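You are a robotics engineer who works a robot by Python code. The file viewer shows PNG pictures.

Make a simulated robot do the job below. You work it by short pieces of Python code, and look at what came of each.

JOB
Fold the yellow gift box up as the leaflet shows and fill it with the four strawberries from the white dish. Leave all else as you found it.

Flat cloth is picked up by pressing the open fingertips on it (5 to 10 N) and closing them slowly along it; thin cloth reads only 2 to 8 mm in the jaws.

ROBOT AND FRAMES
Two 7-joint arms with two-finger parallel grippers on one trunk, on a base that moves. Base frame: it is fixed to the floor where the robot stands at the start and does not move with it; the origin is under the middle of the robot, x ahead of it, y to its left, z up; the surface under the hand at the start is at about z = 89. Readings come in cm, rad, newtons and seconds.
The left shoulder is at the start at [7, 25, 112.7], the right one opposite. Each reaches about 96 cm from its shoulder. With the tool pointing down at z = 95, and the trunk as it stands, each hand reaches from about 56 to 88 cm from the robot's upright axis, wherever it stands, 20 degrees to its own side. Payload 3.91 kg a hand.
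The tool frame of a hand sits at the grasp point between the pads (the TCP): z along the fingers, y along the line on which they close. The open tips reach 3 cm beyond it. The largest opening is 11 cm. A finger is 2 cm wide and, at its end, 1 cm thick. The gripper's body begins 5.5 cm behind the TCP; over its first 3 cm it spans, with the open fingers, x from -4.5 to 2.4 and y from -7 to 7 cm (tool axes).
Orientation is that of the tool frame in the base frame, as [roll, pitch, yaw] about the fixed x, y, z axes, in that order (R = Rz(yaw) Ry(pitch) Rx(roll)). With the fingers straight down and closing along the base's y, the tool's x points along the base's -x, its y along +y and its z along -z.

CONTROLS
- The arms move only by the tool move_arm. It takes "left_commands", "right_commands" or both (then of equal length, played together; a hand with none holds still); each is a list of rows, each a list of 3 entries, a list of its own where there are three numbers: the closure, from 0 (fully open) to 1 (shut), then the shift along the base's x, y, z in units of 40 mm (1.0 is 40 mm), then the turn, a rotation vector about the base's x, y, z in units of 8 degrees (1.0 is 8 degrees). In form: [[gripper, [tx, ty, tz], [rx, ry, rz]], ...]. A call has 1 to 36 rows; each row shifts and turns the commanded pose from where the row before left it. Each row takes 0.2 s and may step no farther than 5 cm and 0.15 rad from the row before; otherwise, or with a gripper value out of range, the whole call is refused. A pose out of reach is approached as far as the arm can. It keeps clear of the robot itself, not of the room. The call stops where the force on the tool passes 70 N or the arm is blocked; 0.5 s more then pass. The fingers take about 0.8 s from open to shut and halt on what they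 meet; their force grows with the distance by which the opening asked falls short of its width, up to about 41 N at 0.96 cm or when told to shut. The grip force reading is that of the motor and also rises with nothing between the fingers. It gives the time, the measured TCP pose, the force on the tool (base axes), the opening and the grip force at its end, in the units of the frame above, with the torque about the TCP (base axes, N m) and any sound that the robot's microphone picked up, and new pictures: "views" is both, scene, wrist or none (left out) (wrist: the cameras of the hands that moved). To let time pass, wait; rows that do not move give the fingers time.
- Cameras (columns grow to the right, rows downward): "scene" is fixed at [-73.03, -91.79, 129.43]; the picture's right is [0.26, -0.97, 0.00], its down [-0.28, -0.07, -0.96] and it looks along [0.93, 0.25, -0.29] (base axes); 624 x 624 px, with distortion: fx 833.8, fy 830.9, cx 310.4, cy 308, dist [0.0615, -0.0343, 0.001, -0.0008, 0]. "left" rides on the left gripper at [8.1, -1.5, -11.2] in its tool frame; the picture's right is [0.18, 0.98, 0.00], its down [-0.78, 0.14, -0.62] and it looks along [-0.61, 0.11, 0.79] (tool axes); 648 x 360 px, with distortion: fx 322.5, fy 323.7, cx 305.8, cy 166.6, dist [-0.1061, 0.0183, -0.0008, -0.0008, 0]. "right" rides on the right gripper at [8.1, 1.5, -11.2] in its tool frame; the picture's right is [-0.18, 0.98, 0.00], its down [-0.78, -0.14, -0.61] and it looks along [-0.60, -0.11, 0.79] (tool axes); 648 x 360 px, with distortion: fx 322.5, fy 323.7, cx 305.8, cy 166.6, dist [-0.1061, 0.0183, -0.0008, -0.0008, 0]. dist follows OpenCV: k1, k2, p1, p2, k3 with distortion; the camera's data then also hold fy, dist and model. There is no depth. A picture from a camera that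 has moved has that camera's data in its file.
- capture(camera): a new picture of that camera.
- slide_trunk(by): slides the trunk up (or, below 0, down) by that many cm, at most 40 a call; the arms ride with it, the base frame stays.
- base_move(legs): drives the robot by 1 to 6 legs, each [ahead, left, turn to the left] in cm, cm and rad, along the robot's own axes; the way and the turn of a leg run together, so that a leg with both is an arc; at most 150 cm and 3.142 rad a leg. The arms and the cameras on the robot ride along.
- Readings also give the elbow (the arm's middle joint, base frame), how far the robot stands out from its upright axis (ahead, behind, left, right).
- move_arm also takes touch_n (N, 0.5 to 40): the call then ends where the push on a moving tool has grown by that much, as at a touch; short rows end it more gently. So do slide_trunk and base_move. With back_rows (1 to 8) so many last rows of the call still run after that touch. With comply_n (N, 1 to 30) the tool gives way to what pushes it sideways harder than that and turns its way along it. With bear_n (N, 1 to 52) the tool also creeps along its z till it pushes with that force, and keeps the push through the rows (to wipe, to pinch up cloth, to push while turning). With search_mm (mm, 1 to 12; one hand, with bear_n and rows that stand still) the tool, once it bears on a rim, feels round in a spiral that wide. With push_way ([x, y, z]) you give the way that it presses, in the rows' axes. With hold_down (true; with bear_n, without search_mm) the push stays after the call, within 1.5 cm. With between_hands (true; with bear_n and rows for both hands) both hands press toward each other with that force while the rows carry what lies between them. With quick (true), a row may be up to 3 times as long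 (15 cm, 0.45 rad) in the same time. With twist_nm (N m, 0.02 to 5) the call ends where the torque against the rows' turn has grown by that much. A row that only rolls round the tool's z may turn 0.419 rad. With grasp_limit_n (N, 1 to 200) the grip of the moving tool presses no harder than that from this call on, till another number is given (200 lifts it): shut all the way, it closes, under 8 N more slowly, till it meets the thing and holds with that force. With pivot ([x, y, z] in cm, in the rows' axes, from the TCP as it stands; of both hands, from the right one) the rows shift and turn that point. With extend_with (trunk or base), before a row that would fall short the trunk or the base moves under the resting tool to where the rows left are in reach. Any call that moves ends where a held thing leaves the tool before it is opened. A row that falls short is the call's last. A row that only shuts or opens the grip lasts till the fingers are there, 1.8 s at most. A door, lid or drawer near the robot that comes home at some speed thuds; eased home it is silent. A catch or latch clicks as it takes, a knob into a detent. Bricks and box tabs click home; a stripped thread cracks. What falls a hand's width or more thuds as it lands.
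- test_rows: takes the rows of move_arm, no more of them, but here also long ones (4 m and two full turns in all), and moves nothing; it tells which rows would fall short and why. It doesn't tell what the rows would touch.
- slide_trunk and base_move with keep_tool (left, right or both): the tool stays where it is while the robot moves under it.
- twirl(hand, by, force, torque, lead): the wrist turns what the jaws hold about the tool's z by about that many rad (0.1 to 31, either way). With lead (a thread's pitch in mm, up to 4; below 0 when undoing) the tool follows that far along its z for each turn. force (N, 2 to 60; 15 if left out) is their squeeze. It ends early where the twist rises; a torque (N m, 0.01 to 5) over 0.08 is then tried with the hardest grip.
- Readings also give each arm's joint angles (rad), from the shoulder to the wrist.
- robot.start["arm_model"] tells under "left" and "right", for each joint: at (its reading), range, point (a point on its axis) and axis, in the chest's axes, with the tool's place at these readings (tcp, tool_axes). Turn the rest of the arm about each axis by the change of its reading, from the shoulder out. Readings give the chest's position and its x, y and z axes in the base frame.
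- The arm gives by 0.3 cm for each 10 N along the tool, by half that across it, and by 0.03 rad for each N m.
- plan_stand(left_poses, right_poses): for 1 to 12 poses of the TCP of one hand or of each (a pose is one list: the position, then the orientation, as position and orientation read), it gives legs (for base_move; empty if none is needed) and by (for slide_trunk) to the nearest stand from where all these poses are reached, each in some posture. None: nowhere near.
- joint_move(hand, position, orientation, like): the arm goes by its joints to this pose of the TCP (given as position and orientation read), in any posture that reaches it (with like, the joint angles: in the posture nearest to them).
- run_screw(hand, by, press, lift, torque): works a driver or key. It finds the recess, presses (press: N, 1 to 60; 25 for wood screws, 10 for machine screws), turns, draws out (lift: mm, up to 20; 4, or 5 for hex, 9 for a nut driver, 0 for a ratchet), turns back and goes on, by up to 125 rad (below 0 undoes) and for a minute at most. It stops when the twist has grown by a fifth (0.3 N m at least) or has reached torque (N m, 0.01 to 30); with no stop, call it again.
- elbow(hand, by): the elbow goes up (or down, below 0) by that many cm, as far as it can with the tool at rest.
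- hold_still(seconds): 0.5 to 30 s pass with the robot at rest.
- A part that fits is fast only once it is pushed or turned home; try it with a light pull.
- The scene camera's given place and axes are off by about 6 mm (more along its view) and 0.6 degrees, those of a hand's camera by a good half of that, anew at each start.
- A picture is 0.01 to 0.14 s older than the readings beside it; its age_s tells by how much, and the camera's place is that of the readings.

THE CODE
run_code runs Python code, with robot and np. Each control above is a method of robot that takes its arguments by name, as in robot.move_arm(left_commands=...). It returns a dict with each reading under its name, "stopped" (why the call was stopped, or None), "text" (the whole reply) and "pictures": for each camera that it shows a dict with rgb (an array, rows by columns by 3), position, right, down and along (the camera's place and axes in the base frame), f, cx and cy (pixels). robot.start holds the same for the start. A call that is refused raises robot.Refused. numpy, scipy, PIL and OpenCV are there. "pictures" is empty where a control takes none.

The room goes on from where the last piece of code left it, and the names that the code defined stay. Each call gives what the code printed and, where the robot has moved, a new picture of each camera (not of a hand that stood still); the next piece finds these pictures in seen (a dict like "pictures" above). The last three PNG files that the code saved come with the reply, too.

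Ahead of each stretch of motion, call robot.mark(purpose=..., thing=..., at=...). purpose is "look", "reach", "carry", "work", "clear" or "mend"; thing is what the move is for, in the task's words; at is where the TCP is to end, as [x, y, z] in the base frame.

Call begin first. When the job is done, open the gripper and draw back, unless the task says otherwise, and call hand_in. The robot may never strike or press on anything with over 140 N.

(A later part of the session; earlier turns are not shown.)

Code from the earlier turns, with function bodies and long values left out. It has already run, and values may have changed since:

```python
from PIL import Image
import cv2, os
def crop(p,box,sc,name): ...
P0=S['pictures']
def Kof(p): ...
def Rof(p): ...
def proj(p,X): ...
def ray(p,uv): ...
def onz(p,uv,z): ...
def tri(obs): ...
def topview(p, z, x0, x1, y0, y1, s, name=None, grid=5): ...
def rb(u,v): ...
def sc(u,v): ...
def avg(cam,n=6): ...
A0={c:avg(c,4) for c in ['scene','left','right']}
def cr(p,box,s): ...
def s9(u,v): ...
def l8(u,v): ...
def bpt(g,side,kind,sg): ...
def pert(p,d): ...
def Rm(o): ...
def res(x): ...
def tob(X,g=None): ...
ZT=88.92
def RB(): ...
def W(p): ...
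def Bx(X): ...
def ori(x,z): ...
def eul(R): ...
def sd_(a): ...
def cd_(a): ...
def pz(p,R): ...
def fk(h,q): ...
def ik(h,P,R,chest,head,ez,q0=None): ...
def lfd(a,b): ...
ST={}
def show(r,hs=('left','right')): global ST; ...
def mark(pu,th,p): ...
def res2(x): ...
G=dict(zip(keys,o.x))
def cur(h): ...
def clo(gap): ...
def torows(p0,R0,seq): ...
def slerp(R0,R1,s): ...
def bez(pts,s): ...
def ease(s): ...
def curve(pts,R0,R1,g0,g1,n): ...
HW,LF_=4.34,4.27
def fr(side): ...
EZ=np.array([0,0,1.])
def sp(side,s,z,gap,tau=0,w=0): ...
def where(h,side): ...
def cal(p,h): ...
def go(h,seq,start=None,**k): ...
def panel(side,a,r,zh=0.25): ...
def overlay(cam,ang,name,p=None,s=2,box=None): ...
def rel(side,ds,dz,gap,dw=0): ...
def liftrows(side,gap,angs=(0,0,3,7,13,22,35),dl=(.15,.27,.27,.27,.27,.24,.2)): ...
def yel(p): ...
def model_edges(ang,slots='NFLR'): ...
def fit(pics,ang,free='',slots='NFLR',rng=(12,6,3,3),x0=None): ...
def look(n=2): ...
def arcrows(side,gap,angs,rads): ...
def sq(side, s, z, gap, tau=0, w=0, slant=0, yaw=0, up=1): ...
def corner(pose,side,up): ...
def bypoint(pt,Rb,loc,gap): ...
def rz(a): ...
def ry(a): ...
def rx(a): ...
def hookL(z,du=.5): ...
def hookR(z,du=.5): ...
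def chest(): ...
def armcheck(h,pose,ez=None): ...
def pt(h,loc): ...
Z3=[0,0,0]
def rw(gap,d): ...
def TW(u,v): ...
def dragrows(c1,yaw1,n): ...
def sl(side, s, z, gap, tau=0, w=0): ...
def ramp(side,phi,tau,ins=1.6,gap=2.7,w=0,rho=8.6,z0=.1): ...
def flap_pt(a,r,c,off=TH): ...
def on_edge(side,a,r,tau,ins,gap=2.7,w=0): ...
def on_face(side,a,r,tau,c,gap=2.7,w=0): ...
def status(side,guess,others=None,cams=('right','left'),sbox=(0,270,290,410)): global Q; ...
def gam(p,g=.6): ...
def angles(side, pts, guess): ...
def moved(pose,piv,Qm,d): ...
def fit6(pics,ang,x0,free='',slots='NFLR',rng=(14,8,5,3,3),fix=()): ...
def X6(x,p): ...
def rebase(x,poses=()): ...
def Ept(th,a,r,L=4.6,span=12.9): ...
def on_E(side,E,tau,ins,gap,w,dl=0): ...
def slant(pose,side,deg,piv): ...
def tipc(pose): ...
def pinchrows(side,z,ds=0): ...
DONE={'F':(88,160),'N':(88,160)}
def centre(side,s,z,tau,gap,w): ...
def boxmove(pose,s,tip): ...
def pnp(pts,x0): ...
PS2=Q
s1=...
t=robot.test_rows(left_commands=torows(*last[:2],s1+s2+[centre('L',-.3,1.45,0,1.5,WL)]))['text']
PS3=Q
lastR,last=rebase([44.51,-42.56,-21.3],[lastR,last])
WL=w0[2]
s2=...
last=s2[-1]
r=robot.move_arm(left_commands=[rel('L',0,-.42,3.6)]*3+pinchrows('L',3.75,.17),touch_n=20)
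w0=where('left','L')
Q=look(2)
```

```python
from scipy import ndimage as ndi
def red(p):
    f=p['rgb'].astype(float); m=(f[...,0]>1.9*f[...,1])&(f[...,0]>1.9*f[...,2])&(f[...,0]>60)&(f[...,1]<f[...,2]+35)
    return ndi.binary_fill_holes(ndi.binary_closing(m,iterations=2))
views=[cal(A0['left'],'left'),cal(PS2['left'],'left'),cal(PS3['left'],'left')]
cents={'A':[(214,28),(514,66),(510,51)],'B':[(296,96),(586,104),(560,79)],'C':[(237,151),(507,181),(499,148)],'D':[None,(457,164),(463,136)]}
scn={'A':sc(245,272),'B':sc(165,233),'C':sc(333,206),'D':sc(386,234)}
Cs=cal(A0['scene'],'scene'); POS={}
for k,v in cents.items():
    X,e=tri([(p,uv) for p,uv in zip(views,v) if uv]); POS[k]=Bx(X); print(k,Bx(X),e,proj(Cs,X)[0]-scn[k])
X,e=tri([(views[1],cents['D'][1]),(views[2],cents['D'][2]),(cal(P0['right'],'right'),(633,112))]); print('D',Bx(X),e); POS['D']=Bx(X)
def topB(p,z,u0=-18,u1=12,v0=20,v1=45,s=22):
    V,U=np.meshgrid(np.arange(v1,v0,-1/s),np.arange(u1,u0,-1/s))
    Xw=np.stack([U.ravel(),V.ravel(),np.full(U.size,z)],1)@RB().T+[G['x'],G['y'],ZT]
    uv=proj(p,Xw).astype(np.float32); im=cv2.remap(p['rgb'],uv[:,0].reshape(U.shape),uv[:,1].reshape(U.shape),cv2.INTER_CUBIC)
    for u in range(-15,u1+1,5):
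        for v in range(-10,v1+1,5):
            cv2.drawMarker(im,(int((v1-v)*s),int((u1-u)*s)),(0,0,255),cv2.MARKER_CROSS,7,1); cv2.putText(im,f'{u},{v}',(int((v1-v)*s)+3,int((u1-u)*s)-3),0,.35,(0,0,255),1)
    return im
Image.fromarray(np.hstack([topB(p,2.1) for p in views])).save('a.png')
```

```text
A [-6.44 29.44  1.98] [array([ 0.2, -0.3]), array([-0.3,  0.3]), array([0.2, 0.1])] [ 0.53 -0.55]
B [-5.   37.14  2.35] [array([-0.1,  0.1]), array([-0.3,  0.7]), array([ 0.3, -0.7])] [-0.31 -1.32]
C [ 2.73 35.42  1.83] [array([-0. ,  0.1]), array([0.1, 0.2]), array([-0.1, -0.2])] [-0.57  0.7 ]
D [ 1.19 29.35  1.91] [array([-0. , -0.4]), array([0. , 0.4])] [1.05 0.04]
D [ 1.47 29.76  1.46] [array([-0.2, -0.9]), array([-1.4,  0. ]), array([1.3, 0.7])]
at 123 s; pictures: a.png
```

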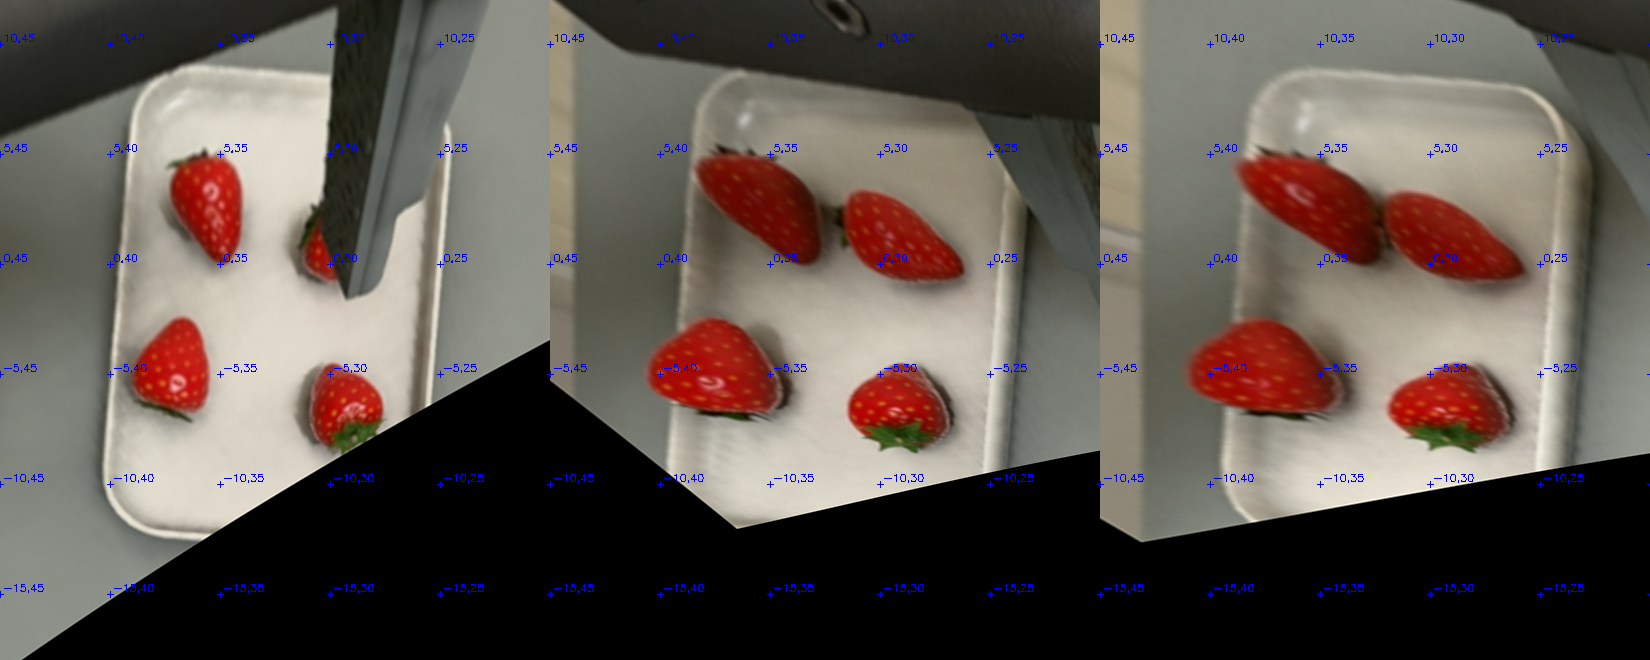

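```python
Bs=RB().T@ori([-1,0,0],[0,0,-1])
def down(u,v,ztip,yaw,gap): return (np.array([u,v,ztip+3.]),RB()@rz(yaw)@Bs,gap)
pl,Rl=cur('left'); pr,Rr=cur('right'); ax=-(RB().T@Rr)[:,2]; n=10
a=down(-6.7,29.35,5.0,16,4.6); b=down(-18,-19,15,10,8)
sL=[(pl+EZ*k,Rl,3.2) for k in (0,.8,2.6,4.6)]; sL+=curve([sL[-1][0],sL[-1][0]+[0,2,3],a[0]+[0,0,4],a[0]],Rl,a[1],3.2,4.6,n)
sR=[(pr+ax*k,Rr,3.2) for k in (0,.8,2.6,4.6)]; sR+=curve([sR[-1][0],sR[-1][0]+[-2,0,5],b[0]+[0,4,0],b[0]],Rr,b[1],3.2,8,n)
t=robot.test_rows(left_commands=torows(pl,Rl,sL),right_commands=torows(pr,Rr,sR))['text']; print(t)
for p in sR[3::3]: armcheck('right',p)
if 'every row' in t:
    mark('reach','first strawberry',a[0])
    r=robot.move_arm(left_commands=torows(pl,Rl,sL),right_commands=torows(pr,Rr,sR)); show(r); last=a
    Q=look(2); Image.fromarray(topB(cal(Q['left'],'left'),2.0,s=30)).save('a.png'); crop(Q['right'],(300,0,648,220),3,'b.png')
```

```text
every row is in reach
right [ 1.64  0.75 -1.57  1.54  1.77 -1.47  0.78] err 0.0 elbow [-42.99 -36.6   25.82] wrist [-15.34 -12.01  27.77] leaflet: forearm 16.9 hand 12.5 cam 19.6
right [ 1.64  0.8  -1.46  1.65  1.74 -1.61  0.81] err 0.0 elbow [-44.38 -38.15  25.82] wrist [-18.71 -12.05  31.52] leaflet: forearm 20.7 hand 14.3 cam 23.3
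right [ 1.64  0.96 -1.35  1.89  1.75 -1.76  0.85] err 0.0 elbow [-49.03 -42.33  25.82] wrist [-26.45 -14.55  35.39] leaflet: forearm 27.0 hand 18.9 cam 30.0
right [ 1.65  1.07 -1.3   2.    1.76 -1.85  0.79] err 0.0 elbow [-52.96 -44.99  25.82] wrist [-30.8  -17.43  36.85] leaflet: forearm 30.3 hand 21.6 cam 32.8
t 126.7 stopped None
  left B [-6.7  29.37  8.1 ] F [-0.61  0.19  0.1 ] T [-0.01  0.01  0.02] gap 4.52 grip 0.0 elb [-28.04  59.93  29.9 ]
  right B [-18.02 -19.2   17.57] F [ 0.07 -0.19  0.5 ] T [ 0.02 -0.03 -0.02] gap 8.05 grip 0.1 elb [-42.13 -46.99  30.54]
  >> left joints allow a turn about the tool's z of: [1.047, -4.887]
  >> right joints allow a turn about the tool's z of: [2.269, -3.665]
at 127 s; pictures: scene, right, left, a.png, b.png
```

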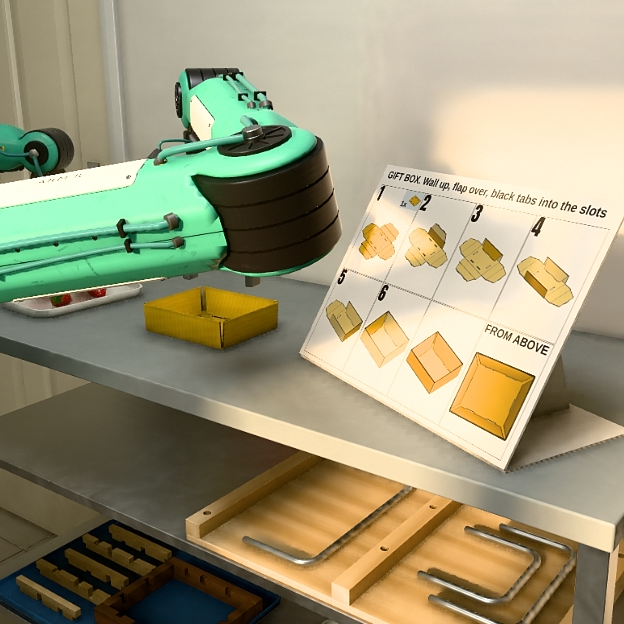

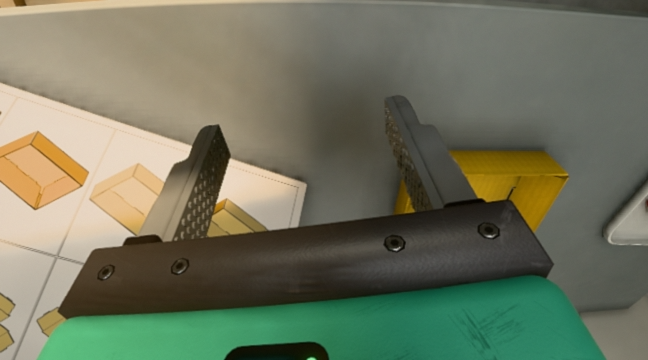

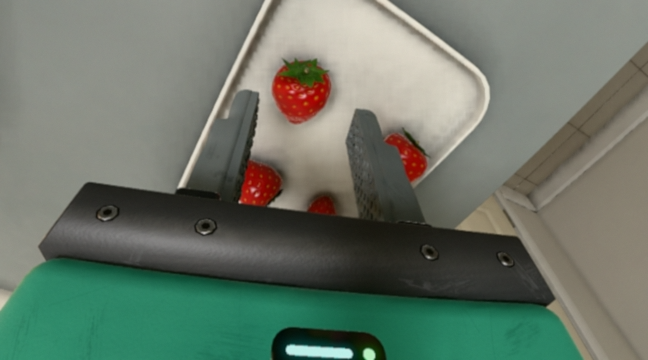

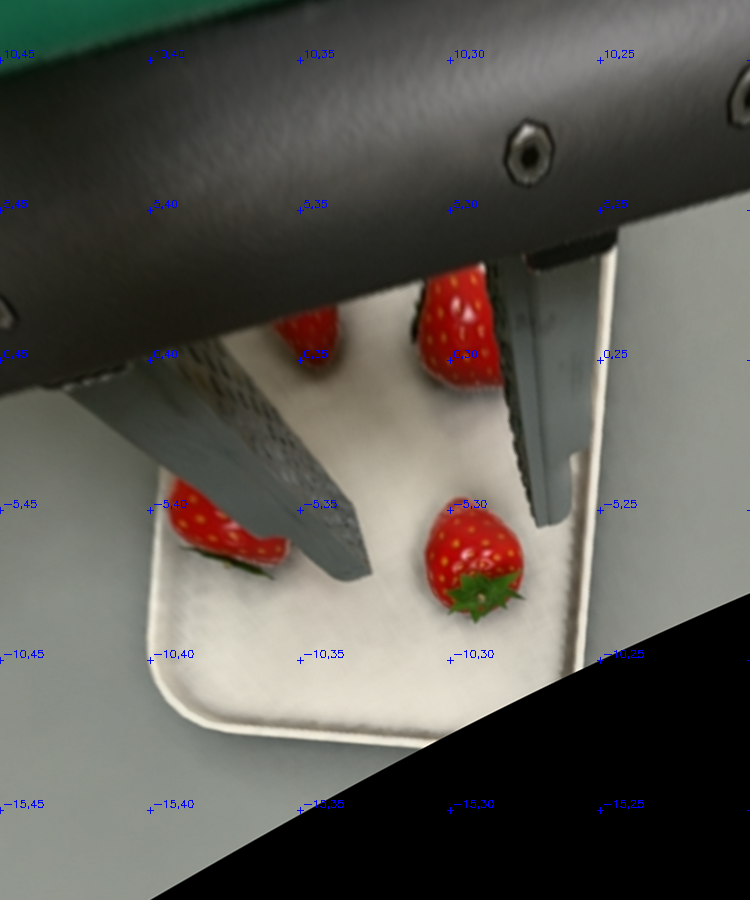

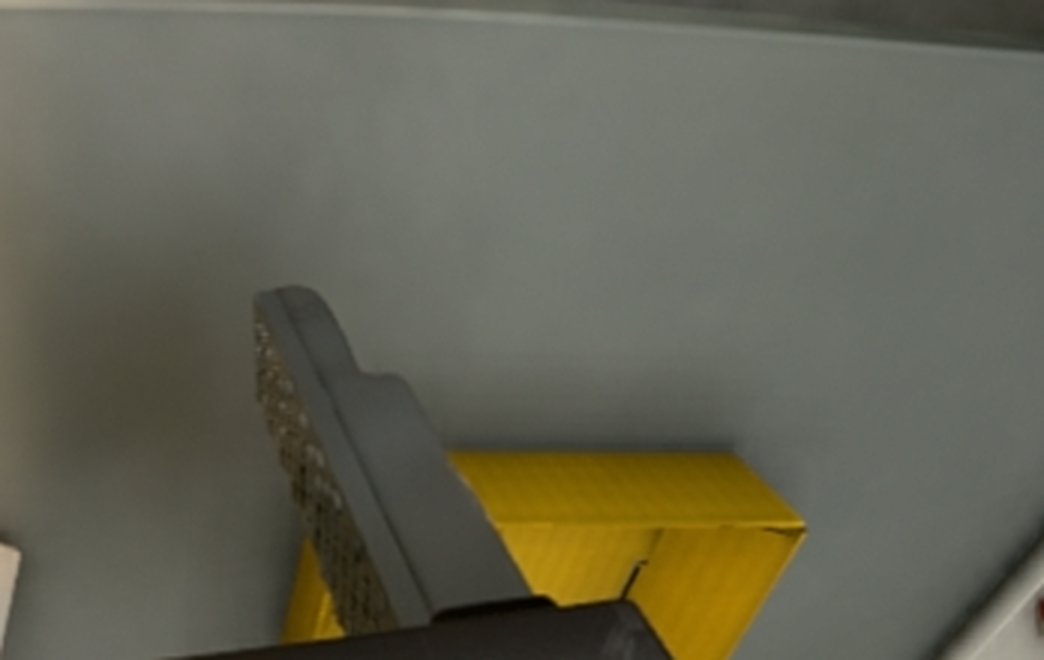

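```python
def pick(u,v,z,yaw,gap,name):
    global last
    a=down(u,v,z,yaw,gap); p,R=cur('left')
    mark('reach',name,a[0])
    r=robot.move_arm(left_commands=torows(p,R,curve([p,a[0]+[0,0,2.5],a[0]],R,a[1],gap,gap,4)),touch_n=4); show(r,['left'])
    if r['stopped']: return False
    r=robot.move_arm(left_commands=[[1,Z3,Z3]]*2,grasp_limit_n=3); show(r,['left']); last=(a[0],a[1],0)
    return True
pick(-6.8,29.3,1.2,16,4.2,'first strawberry')
```

```text
t 128.7 stopped None
  left B [-6.62 29.29  4.17] F [-0.38 -0.68 -1.3 ] T [ 0.04 -0.01 -0.03] gap 4.18 grip 0.0 elb [-27.51  60.07  28.02]
  >> left joints allow a turn about the tool's z of: [1.047, -4.887]
t 130.1 stopped None
  left B [-6.75 29.24  4.1 ] F [-0.07  0.72 -0.3 ] T [-0.02 -0.03  0.02] gap 3.25 grip 1.9 elb [-27.36  59.71  28.43]
  >> left joints allow a turn about the tool's z of: [1.047, -4.887]
at 130 s; pictures: scene, left
```

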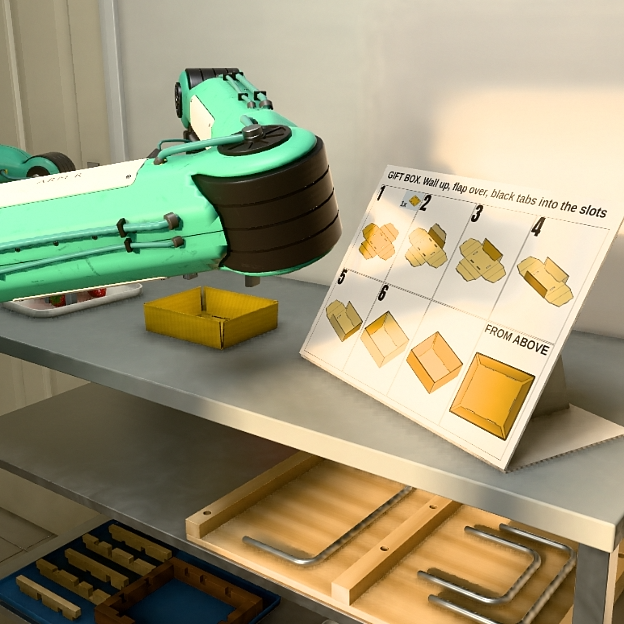

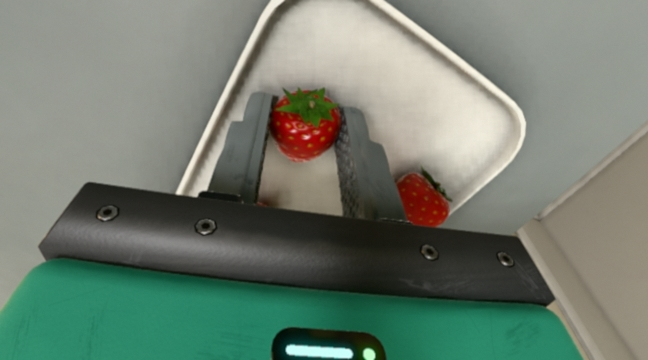

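```python
def carry(u,v,name,n=12,yaw=0):
    global last
    a=down(u,v,6.0,yaw,0); p,R=cur('left')
    mark('carry',name,a[0]-[0,0,4.9])
    r=robot.move_arm(left_commands=torows(p,R,curve([p,p+[0,0,9],a[0]+[0,0,5],a[0]],R,a[1],0,0,n))); show(r,['left']); last=a
    overlay('left',{k:(88,160) for k in 'NFLR'},'a.png')
carry(-2.6,-3.0,'first strawberry',14)
```

```text
t 133.5 stopped None
  left B [-2.5  -3.11  9.05] F [-0.52 -0.31  0.  ] T [0.01 0.   0.02] gap 3.25 grip 1.9 elb [-21.76  28.88  28.75]
  >> left joints allow a turn about the tool's z of: [0.873, -5.236]
at 133 s; pictures: scene, left, a.png
```

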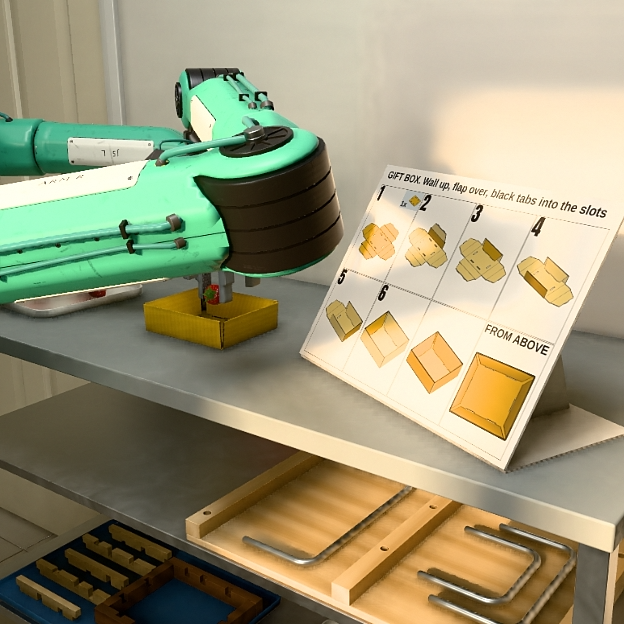

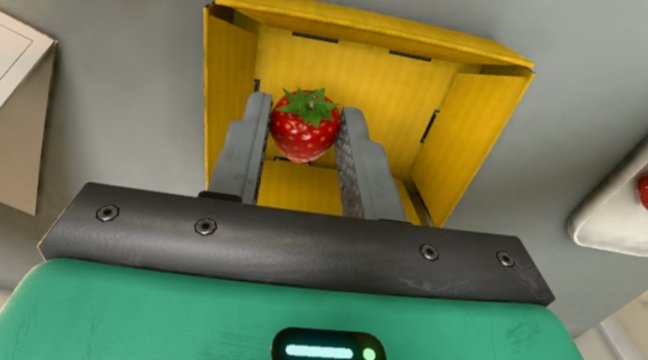

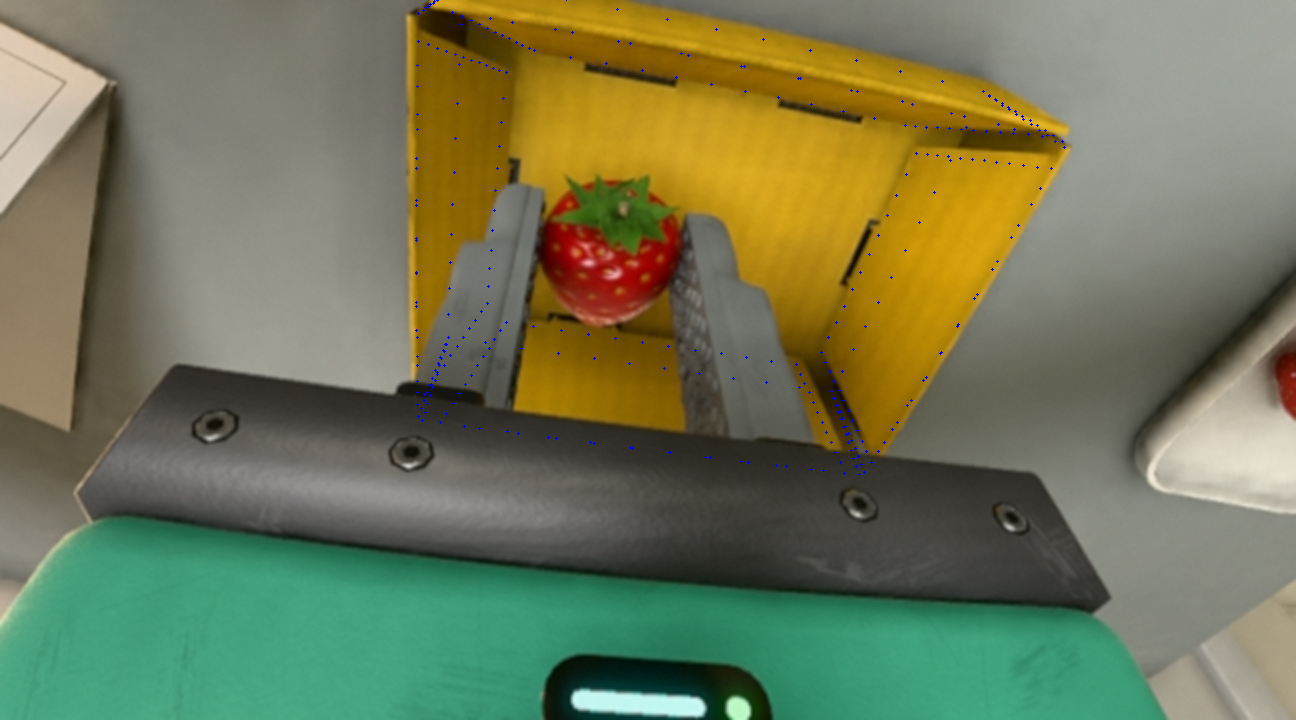

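```python
def place(u,v,z,gap,name,yaw=0):
    p,R=cur('left'); a=down(u,v,z,yaw,0)
    r=robot.move_arm(left_commands=torows(p,R,[down(u,v,k,yaw,0) for k in (4.4,2.8,z+.7,z+.3,z)]),touch_n=2.5); show(r,['left'])
    if cur('left')[0][2]-3>z+.6: print('stopped high'); return False
    mark('clear',name,a[0]+[0,0,5])
    r=robot.move_arm(left_commands=[[clo(gap),Z3,Z3]]); show(r,['left']); return True
def goto(u,v,yaw,g0,g1,name,n=12,z=5.0):
    p,R=cur('left'); a=down(u,v,z,yaw,g1)
    seq=[(p+EZ*k,R,g0) for k in (1.2,3.2,5.2)]+curve([p+EZ*5.2,p+EZ*8.5,a[0]+[0,0,4],a[0]],R,a[1],g0,g1,n)
    mark('reach',name,a[0])
    r=robot.move_arm(left_commands=torows(p,R,seq)); show(r,['left'])
    Image.fromarray(topB(cal(avg('left',2),'left'),2.0,s=30)).save('a.png')
if place(-2.6,-3.0,1.05,4.1,'first strawberry'):
    crop(avg('left',1),(100,0,548,240),2,'b.png')
    goto(3.2,35.45,15,4.1,4.0,'second strawberry')
```

```text
t 136.3 stopped None
  left B [-2.68 -2.99  4.13] F [-0.28 -0.11 -0.5 ] T [-0.02  0.    0.  ] gap 3.25 grip 1.7 elb [-22.    29.04  26.53]
  >> left joints allow a turn about the tool's z of: [0.873, -5.061]
t 136.9 stopped None
  left B [-2.66 -2.94  4.12] F [0.34 0.24 0.3 ] T [ 0.03  0.04 -0.02] gap 4.13 grip 0.1 elb [-22.    29.04  26.53]
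  >> left joints allow a turn about the tool's z of: [0.873, -5.061]
Traceback (most recent call last):
  File "code74", line 16, in <module>
    goto(3.2,35.45,15,4.1,4.0,'second strawberry')
    ~~~~^^^^^^^^^^^^^^^^^^^^^^^^^^^^^^^^^^^^^^^^^^
  File "code74", line 12, in goto
    r=robot.move_arm(left_commands=torows(p,R,seq)); show(r,['left'])
Refused: row 8 steps farther than a row can; nothing moved
at 137 s; pictures: scene, left, b.png
```

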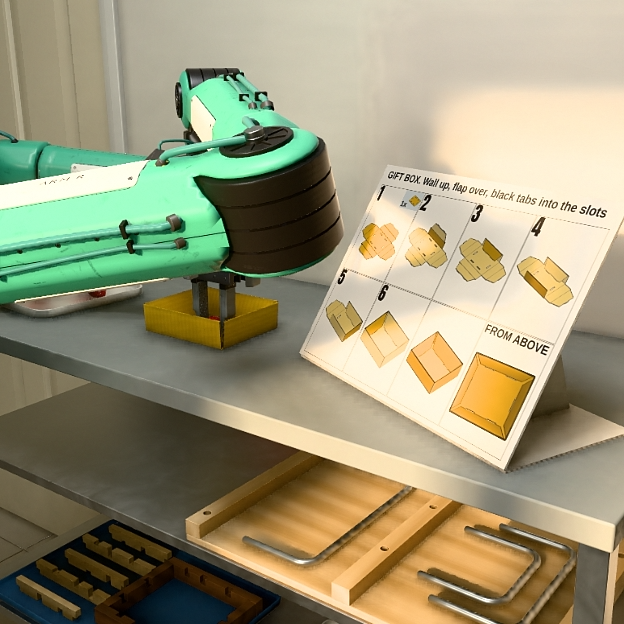

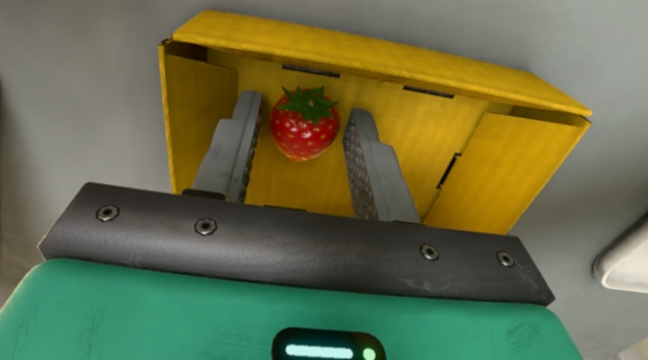

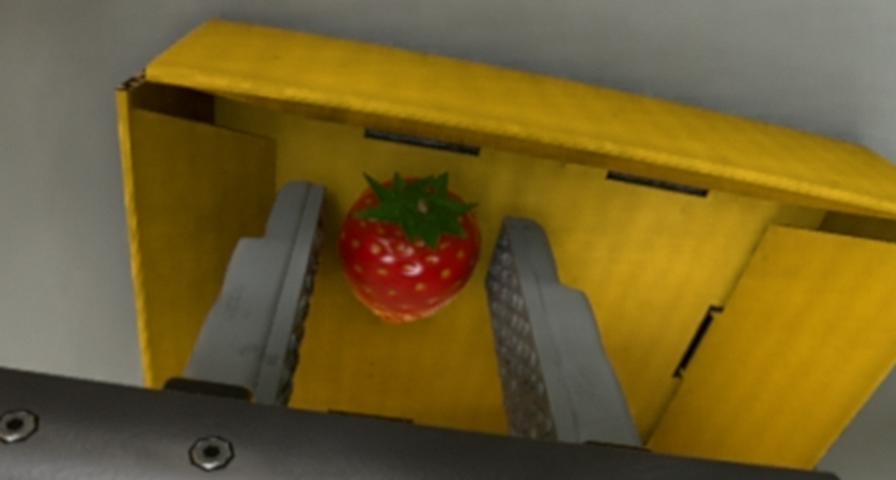

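```python
goto(3.2,35.45,15,4.1,4.1,'second strawberry',n=16)
```

```text
t 141.5 stopped None
  left B [ 3.22 35.69  7.77] F [-0.19 -0.07 -1.2 ] T [0.01 0.01 0.03] gap 4.13 grip 0.2 elb [-26.5   58.55  29.14]
  >> left joints allow a turn about the tool's z of: [0.698, -5.236]
at 142 s; pictures: scene, left, a.png
```

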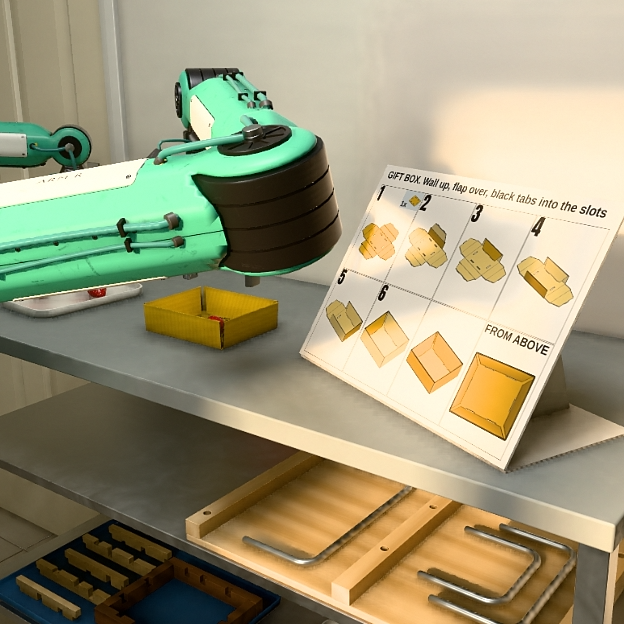

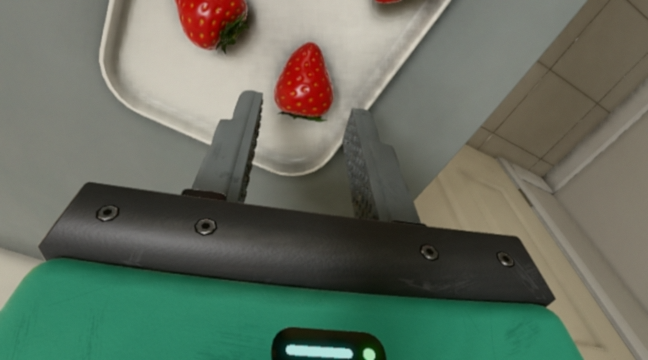

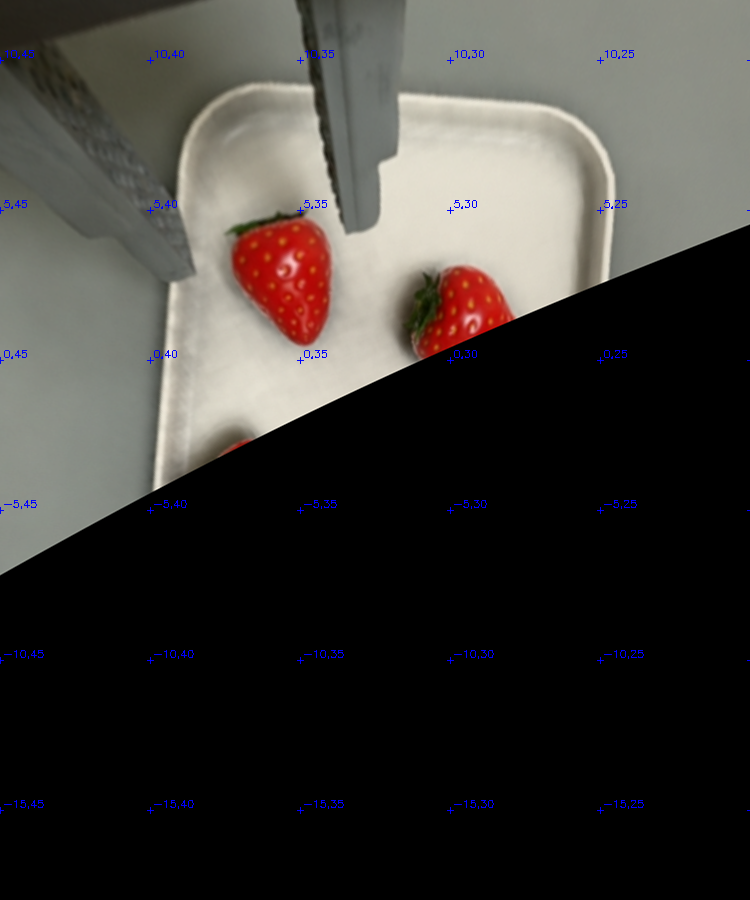

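```python
if pick(3.45,35.58,1.35,14,4.1,'second strawberry') and 2.7<ST['left_finger_gap']<3.6:
    carry(2.8,3.1,'second strawberry',14)
```

```text
t 143.3 stopped None
  left B [ 3.31 35.39  4.35] F [-0.64  0.82  0.1 ] T [0.02 0.01 0.05] gap 4.13 grip 0.1 elb [-26.01  58.07  27.36]
  >> left joints allow a turn about the tool's z of: [0.698, -5.236]
t 144.4 stopped None
  left B [ 3.34 35.42  4.43] F [ 0.41  0.05 -0.3 ] T [0.01 0.01 0.02] gap 3.17 grip 2.2 elb [-26.1   57.85  27.44]
  >> left joints allow a turn about the tool's z of: [0.698, -5.236]
t 148.3 stopped None
  left B [2.94 3.16 9.04] F [ 0.2  -0.24 -0.4 ] T [-0.04  0.   -0.02] gap 3.17 grip 2.1 elb [-21.49  31.78  28.77]
  >> left joints allow a turn about the tool's z of: [0.698, -5.236]
at 148 s; pictures: scene, left, a.png
```

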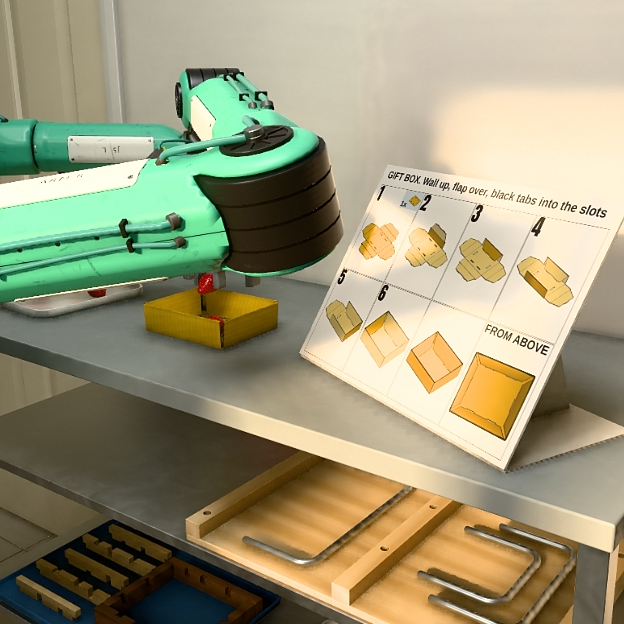

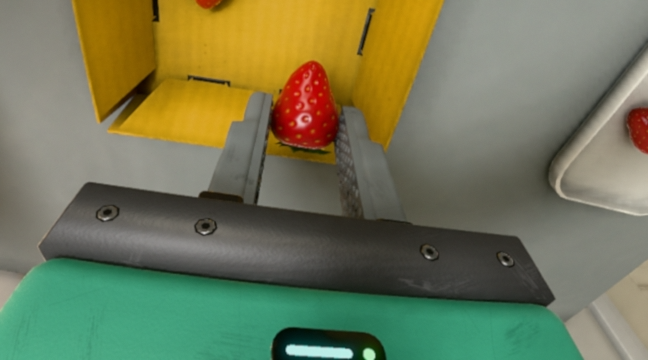

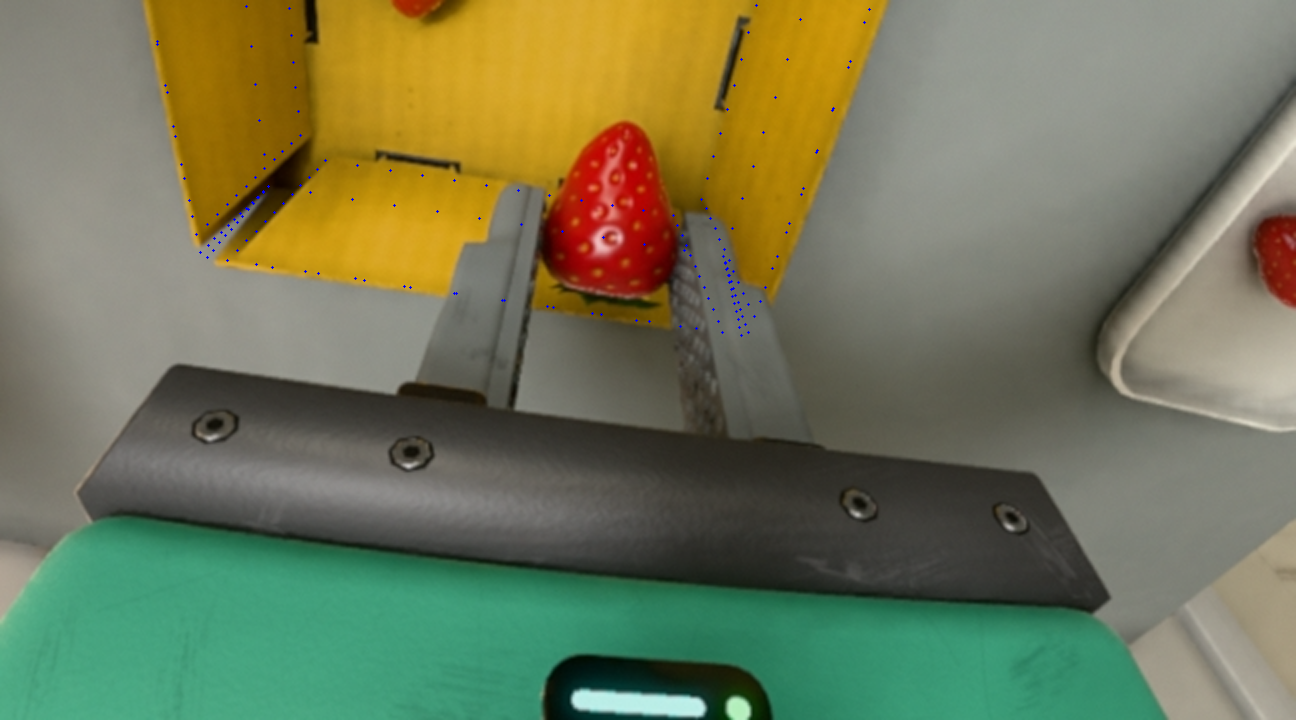

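```python
if place(2.9,3.1,1.2,4.0,'second strawberry'):
    crop(avg('left',1),(100,0,548,240),2,'b.png')
    goto(1.25,29.7,66,4.0,4.9,'third strawberry',n=12)
```

```text
t 151.2 stopped stopped in row 5 (left hand): the force on the tool changed by as much as was asked; the commanded pose now lies on the row's line, as far along as the tool got
  left B [2.78 3.18 4.31] F [ 0.34 -1.15  1.3 ] T [-0.04  0.    0.01] gap 3.17 grip 2.0 elb [-21.29  31.98  25.94]
  >> left joints allow a turn about the tool's z of: [0.698, -5.236]
  >> stopped in row 5 (left hand): the force on the tool changed by as much as was asked; the commanded pose now lies on the row's line, as far along as the tool got
t 151.8 stopped None
  left B [2.92 3.08 4.12] F [ 1.24 -0.7   0.1 ] T [0.02 0.01 0.01] gap 3.99 grip 0.0 elb [-21.24  31.98  26.01]
  >> left joints allow a turn about the tool's z of: [0.698, -5.236]
t 155.2 stopped None
  left B [ 1.25 29.84  8.2 ] F [-0.64  0.82 -1.2 ] T [ 0.01  0.   -0.01] gap 4.89 grip 0.0 elb [-25.58  56.19  29.73]
  >> left joints allow a turn about the tool's z of: [1.745, -4.189]
at 155 s; pictures: scene, left, b.png, a.png
```

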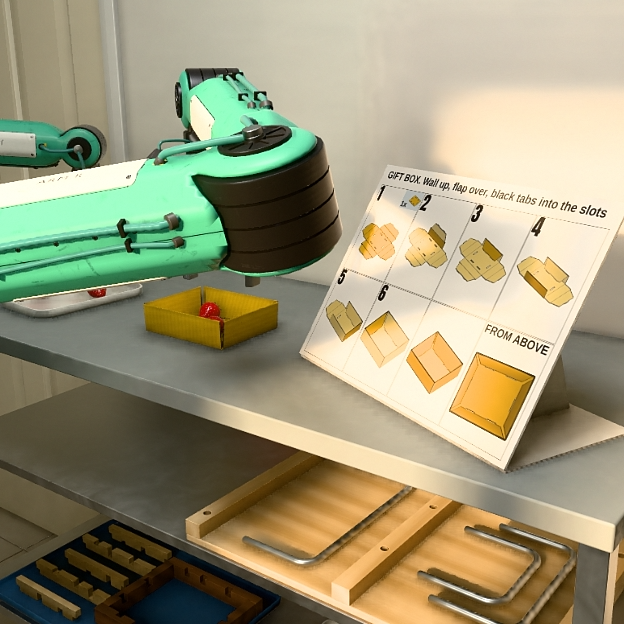

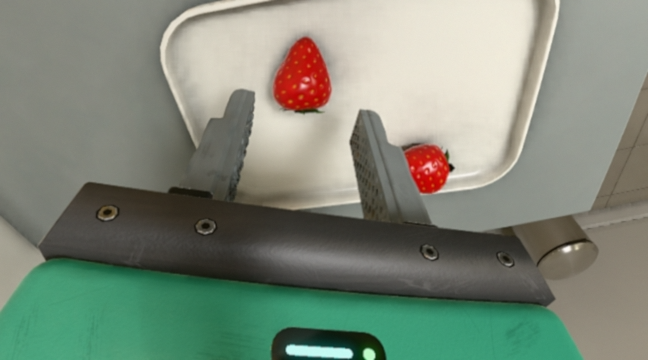

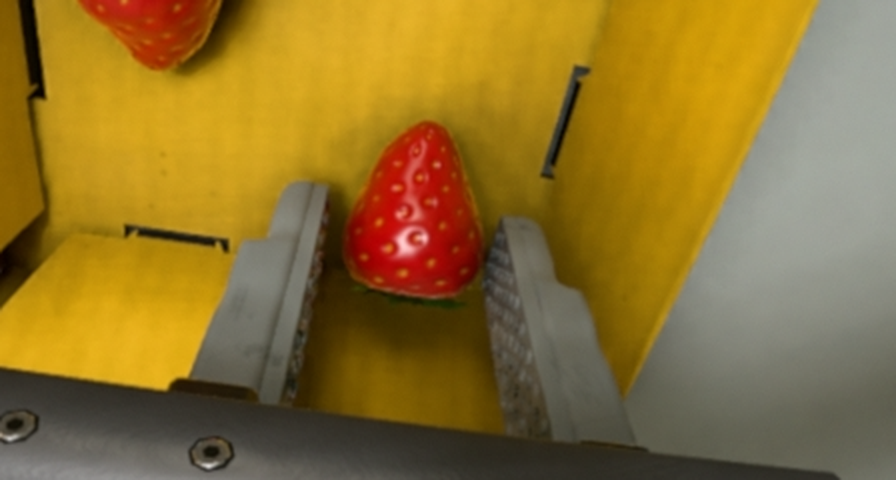

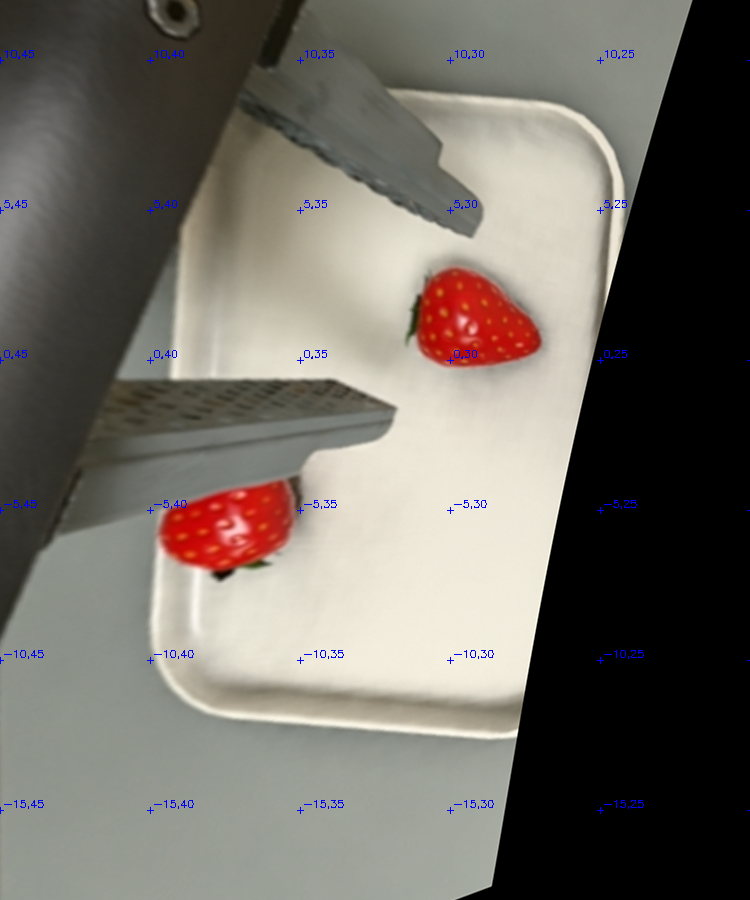

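```python
PS4=avg('left',2)
if pick(1.4,29.8,1.2,75,4.9,'third strawberry') and 2.7<ST['left_finger_gap']<3.6:
    p,R=cur('left'); a=down(2.85,-2.6,6,0,0)
    t=robot.test_rows(left_commands=torows(p,R,curve([p,p+[0,0,9],a[0]+[0,0,5],a[0]],R,a[1],0,0,14)+[down(2.85,-2.6,1.1,0,0)]))['text']; print(t); armcheck('left',a)
    if 'every row' in t: carry(2.85,-2.6,'third strawberry',14)
```

```text
t 157.2 stopped None
  left B [ 1.27 29.86  4.01] F [ 0.4  -0.49  0.4 ] T [ 0.01 -0.02  0.01] gap 4.89 grip 0.1 elb [-25.27  56.16  27.85]
  >> left joints allow a turn about the tool's z of: [1.92, -4.014]
t 158.8 stopped None
  left B [ 1.29 29.84  4.24] F [ 0.67 -0.06  0.8 ] T [ 0.02 -0.    0.  ] gap 3.14 grip 5.3 elb [-25.27  56.16  27.85]
  >> left joints allow a turn about the tool's z of: [1.92, -4.014]
every row is in reach
left [ 1.69 -0.32 -1.76  0.53 -1.32  1.56 -2.3 ] err 0.0 elbow [-36.05  24.68  27.75] wrist [-10.02  -1.7   27.9 ] leaflet: forearm 23.8 hand 18.5 cam 23.1
t 162.1 stopped None
  left B [ 2.91 -2.69  8.86] F [-0.55 -1.07 -0.4 ] T [0.01 0.04 0.02] gap 3.14 grip 5.3 elb [-23.01  24.47  27.33]
  >> left joints allow a turn about the tool's z of: [0.698, -5.236]
at 162 s; pictures: scene, left, a.png
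```

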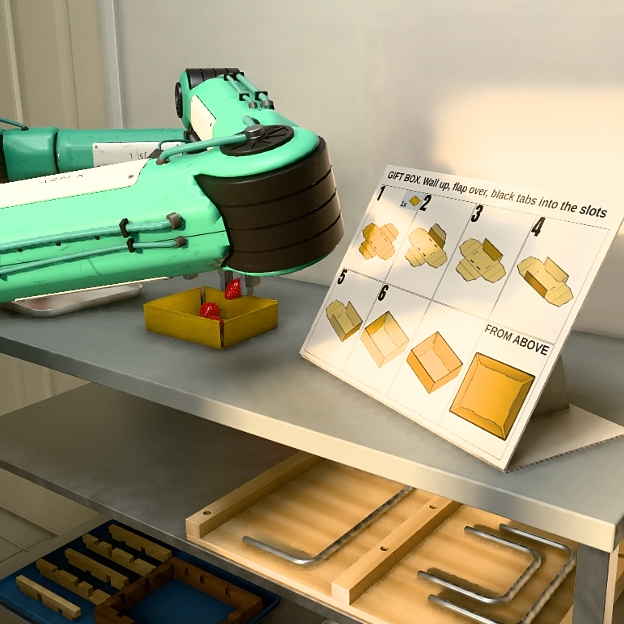

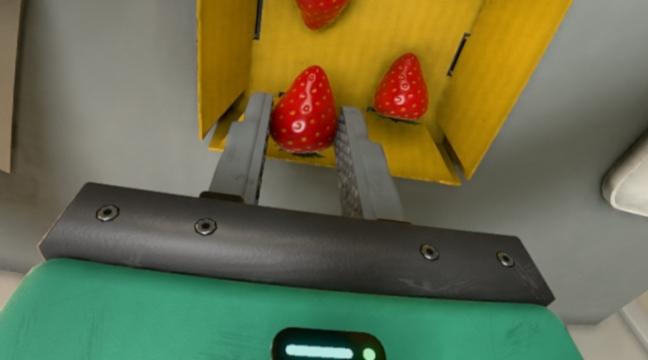

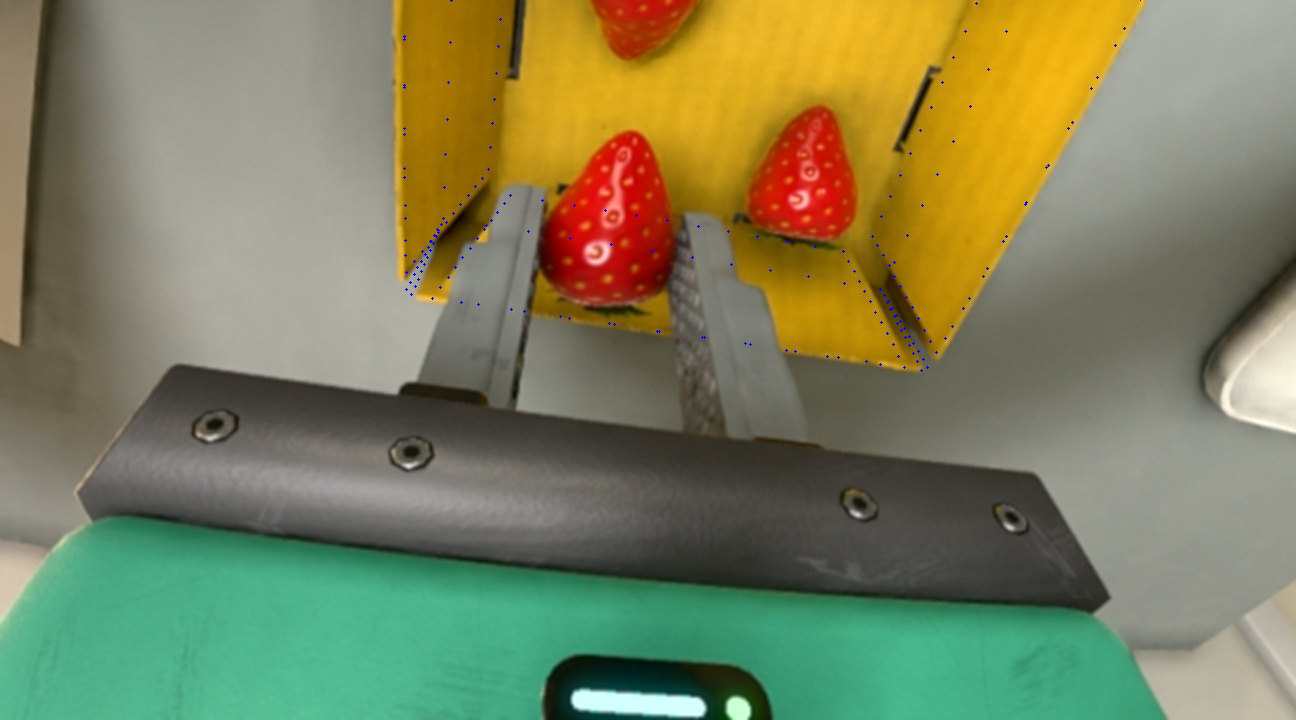

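```python
if place(2.9,-2.65,1.1,4.0,'third strawberry'):
    crop(avg('left',1),(100,0,548,240),2,'b.png')
    RbB=rz(-11)@rx(14)@Bs; print(RbB[:,2])
    p,R=cur('left'); tipB=np.array([-5.5,37.45,1.48]); a=bypoint(tipB-3.7*RbB[:,2],RbB,[0,0,3],4.3)
    seq=[(p+EZ*k,R,4) for k in (1.2,3.2,5.2)]+curve([p+EZ*5.2,p+[0,1,8.5],a[0]+[0,-1,4],a[0]],R,a[1],4,4.3,16)
    mark('reach','fourth strawberry',a[0])
    r=go('left',seq)
    PS5=avg('left',2); Image.fromarray(topB(cal(PS5,'left'),2.15,s=30)).save('a.png')
```

```text
t 164.4 stopped None
  left B [ 2.91 -2.77  4.17] F [ 0.74 -0.25  0.8 ] T [-0.05 -0.01  0.02] gap 3.14 grip 4.5 elb [-22.91  25.06  24.96]
  >> left joints allow a turn about the tool's z of: [0.698, -5.236]
t 165.0 stopped None
  left B [ 2.88 -2.83  4.16] F [-0.12  0.6   0.6 ] T [-0.01 -0.01  0.02] gap 3.94 grip 0.0 elb [-23.03  24.69  24.6 ]
  >> left joints allow a turn about the tool's z of: [0.698, -5.236]
[ 0.05  0.24 -0.97]
t 169.7 stopped None
  left B [-5.98 35.94  8.06] F [-0.52 -0.31  0.3 ] T [0.02 0.02 0.01] gap 4.25 grip 0.0 elb [-29.02  61.33  31.01]
  right B [-18.01 -19.16  17.57] F [ 0.37  0.15 -0.8 ] T [ 0.    0.   -0.01] gap 8.05 grip 0.0 elb [-42.17 -47.06  30.72]
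  >> left joints allow a turn about the tool's z of: [0.524, -5.236]
at 170 s; pictures: scene, left, b.png, a.png
```

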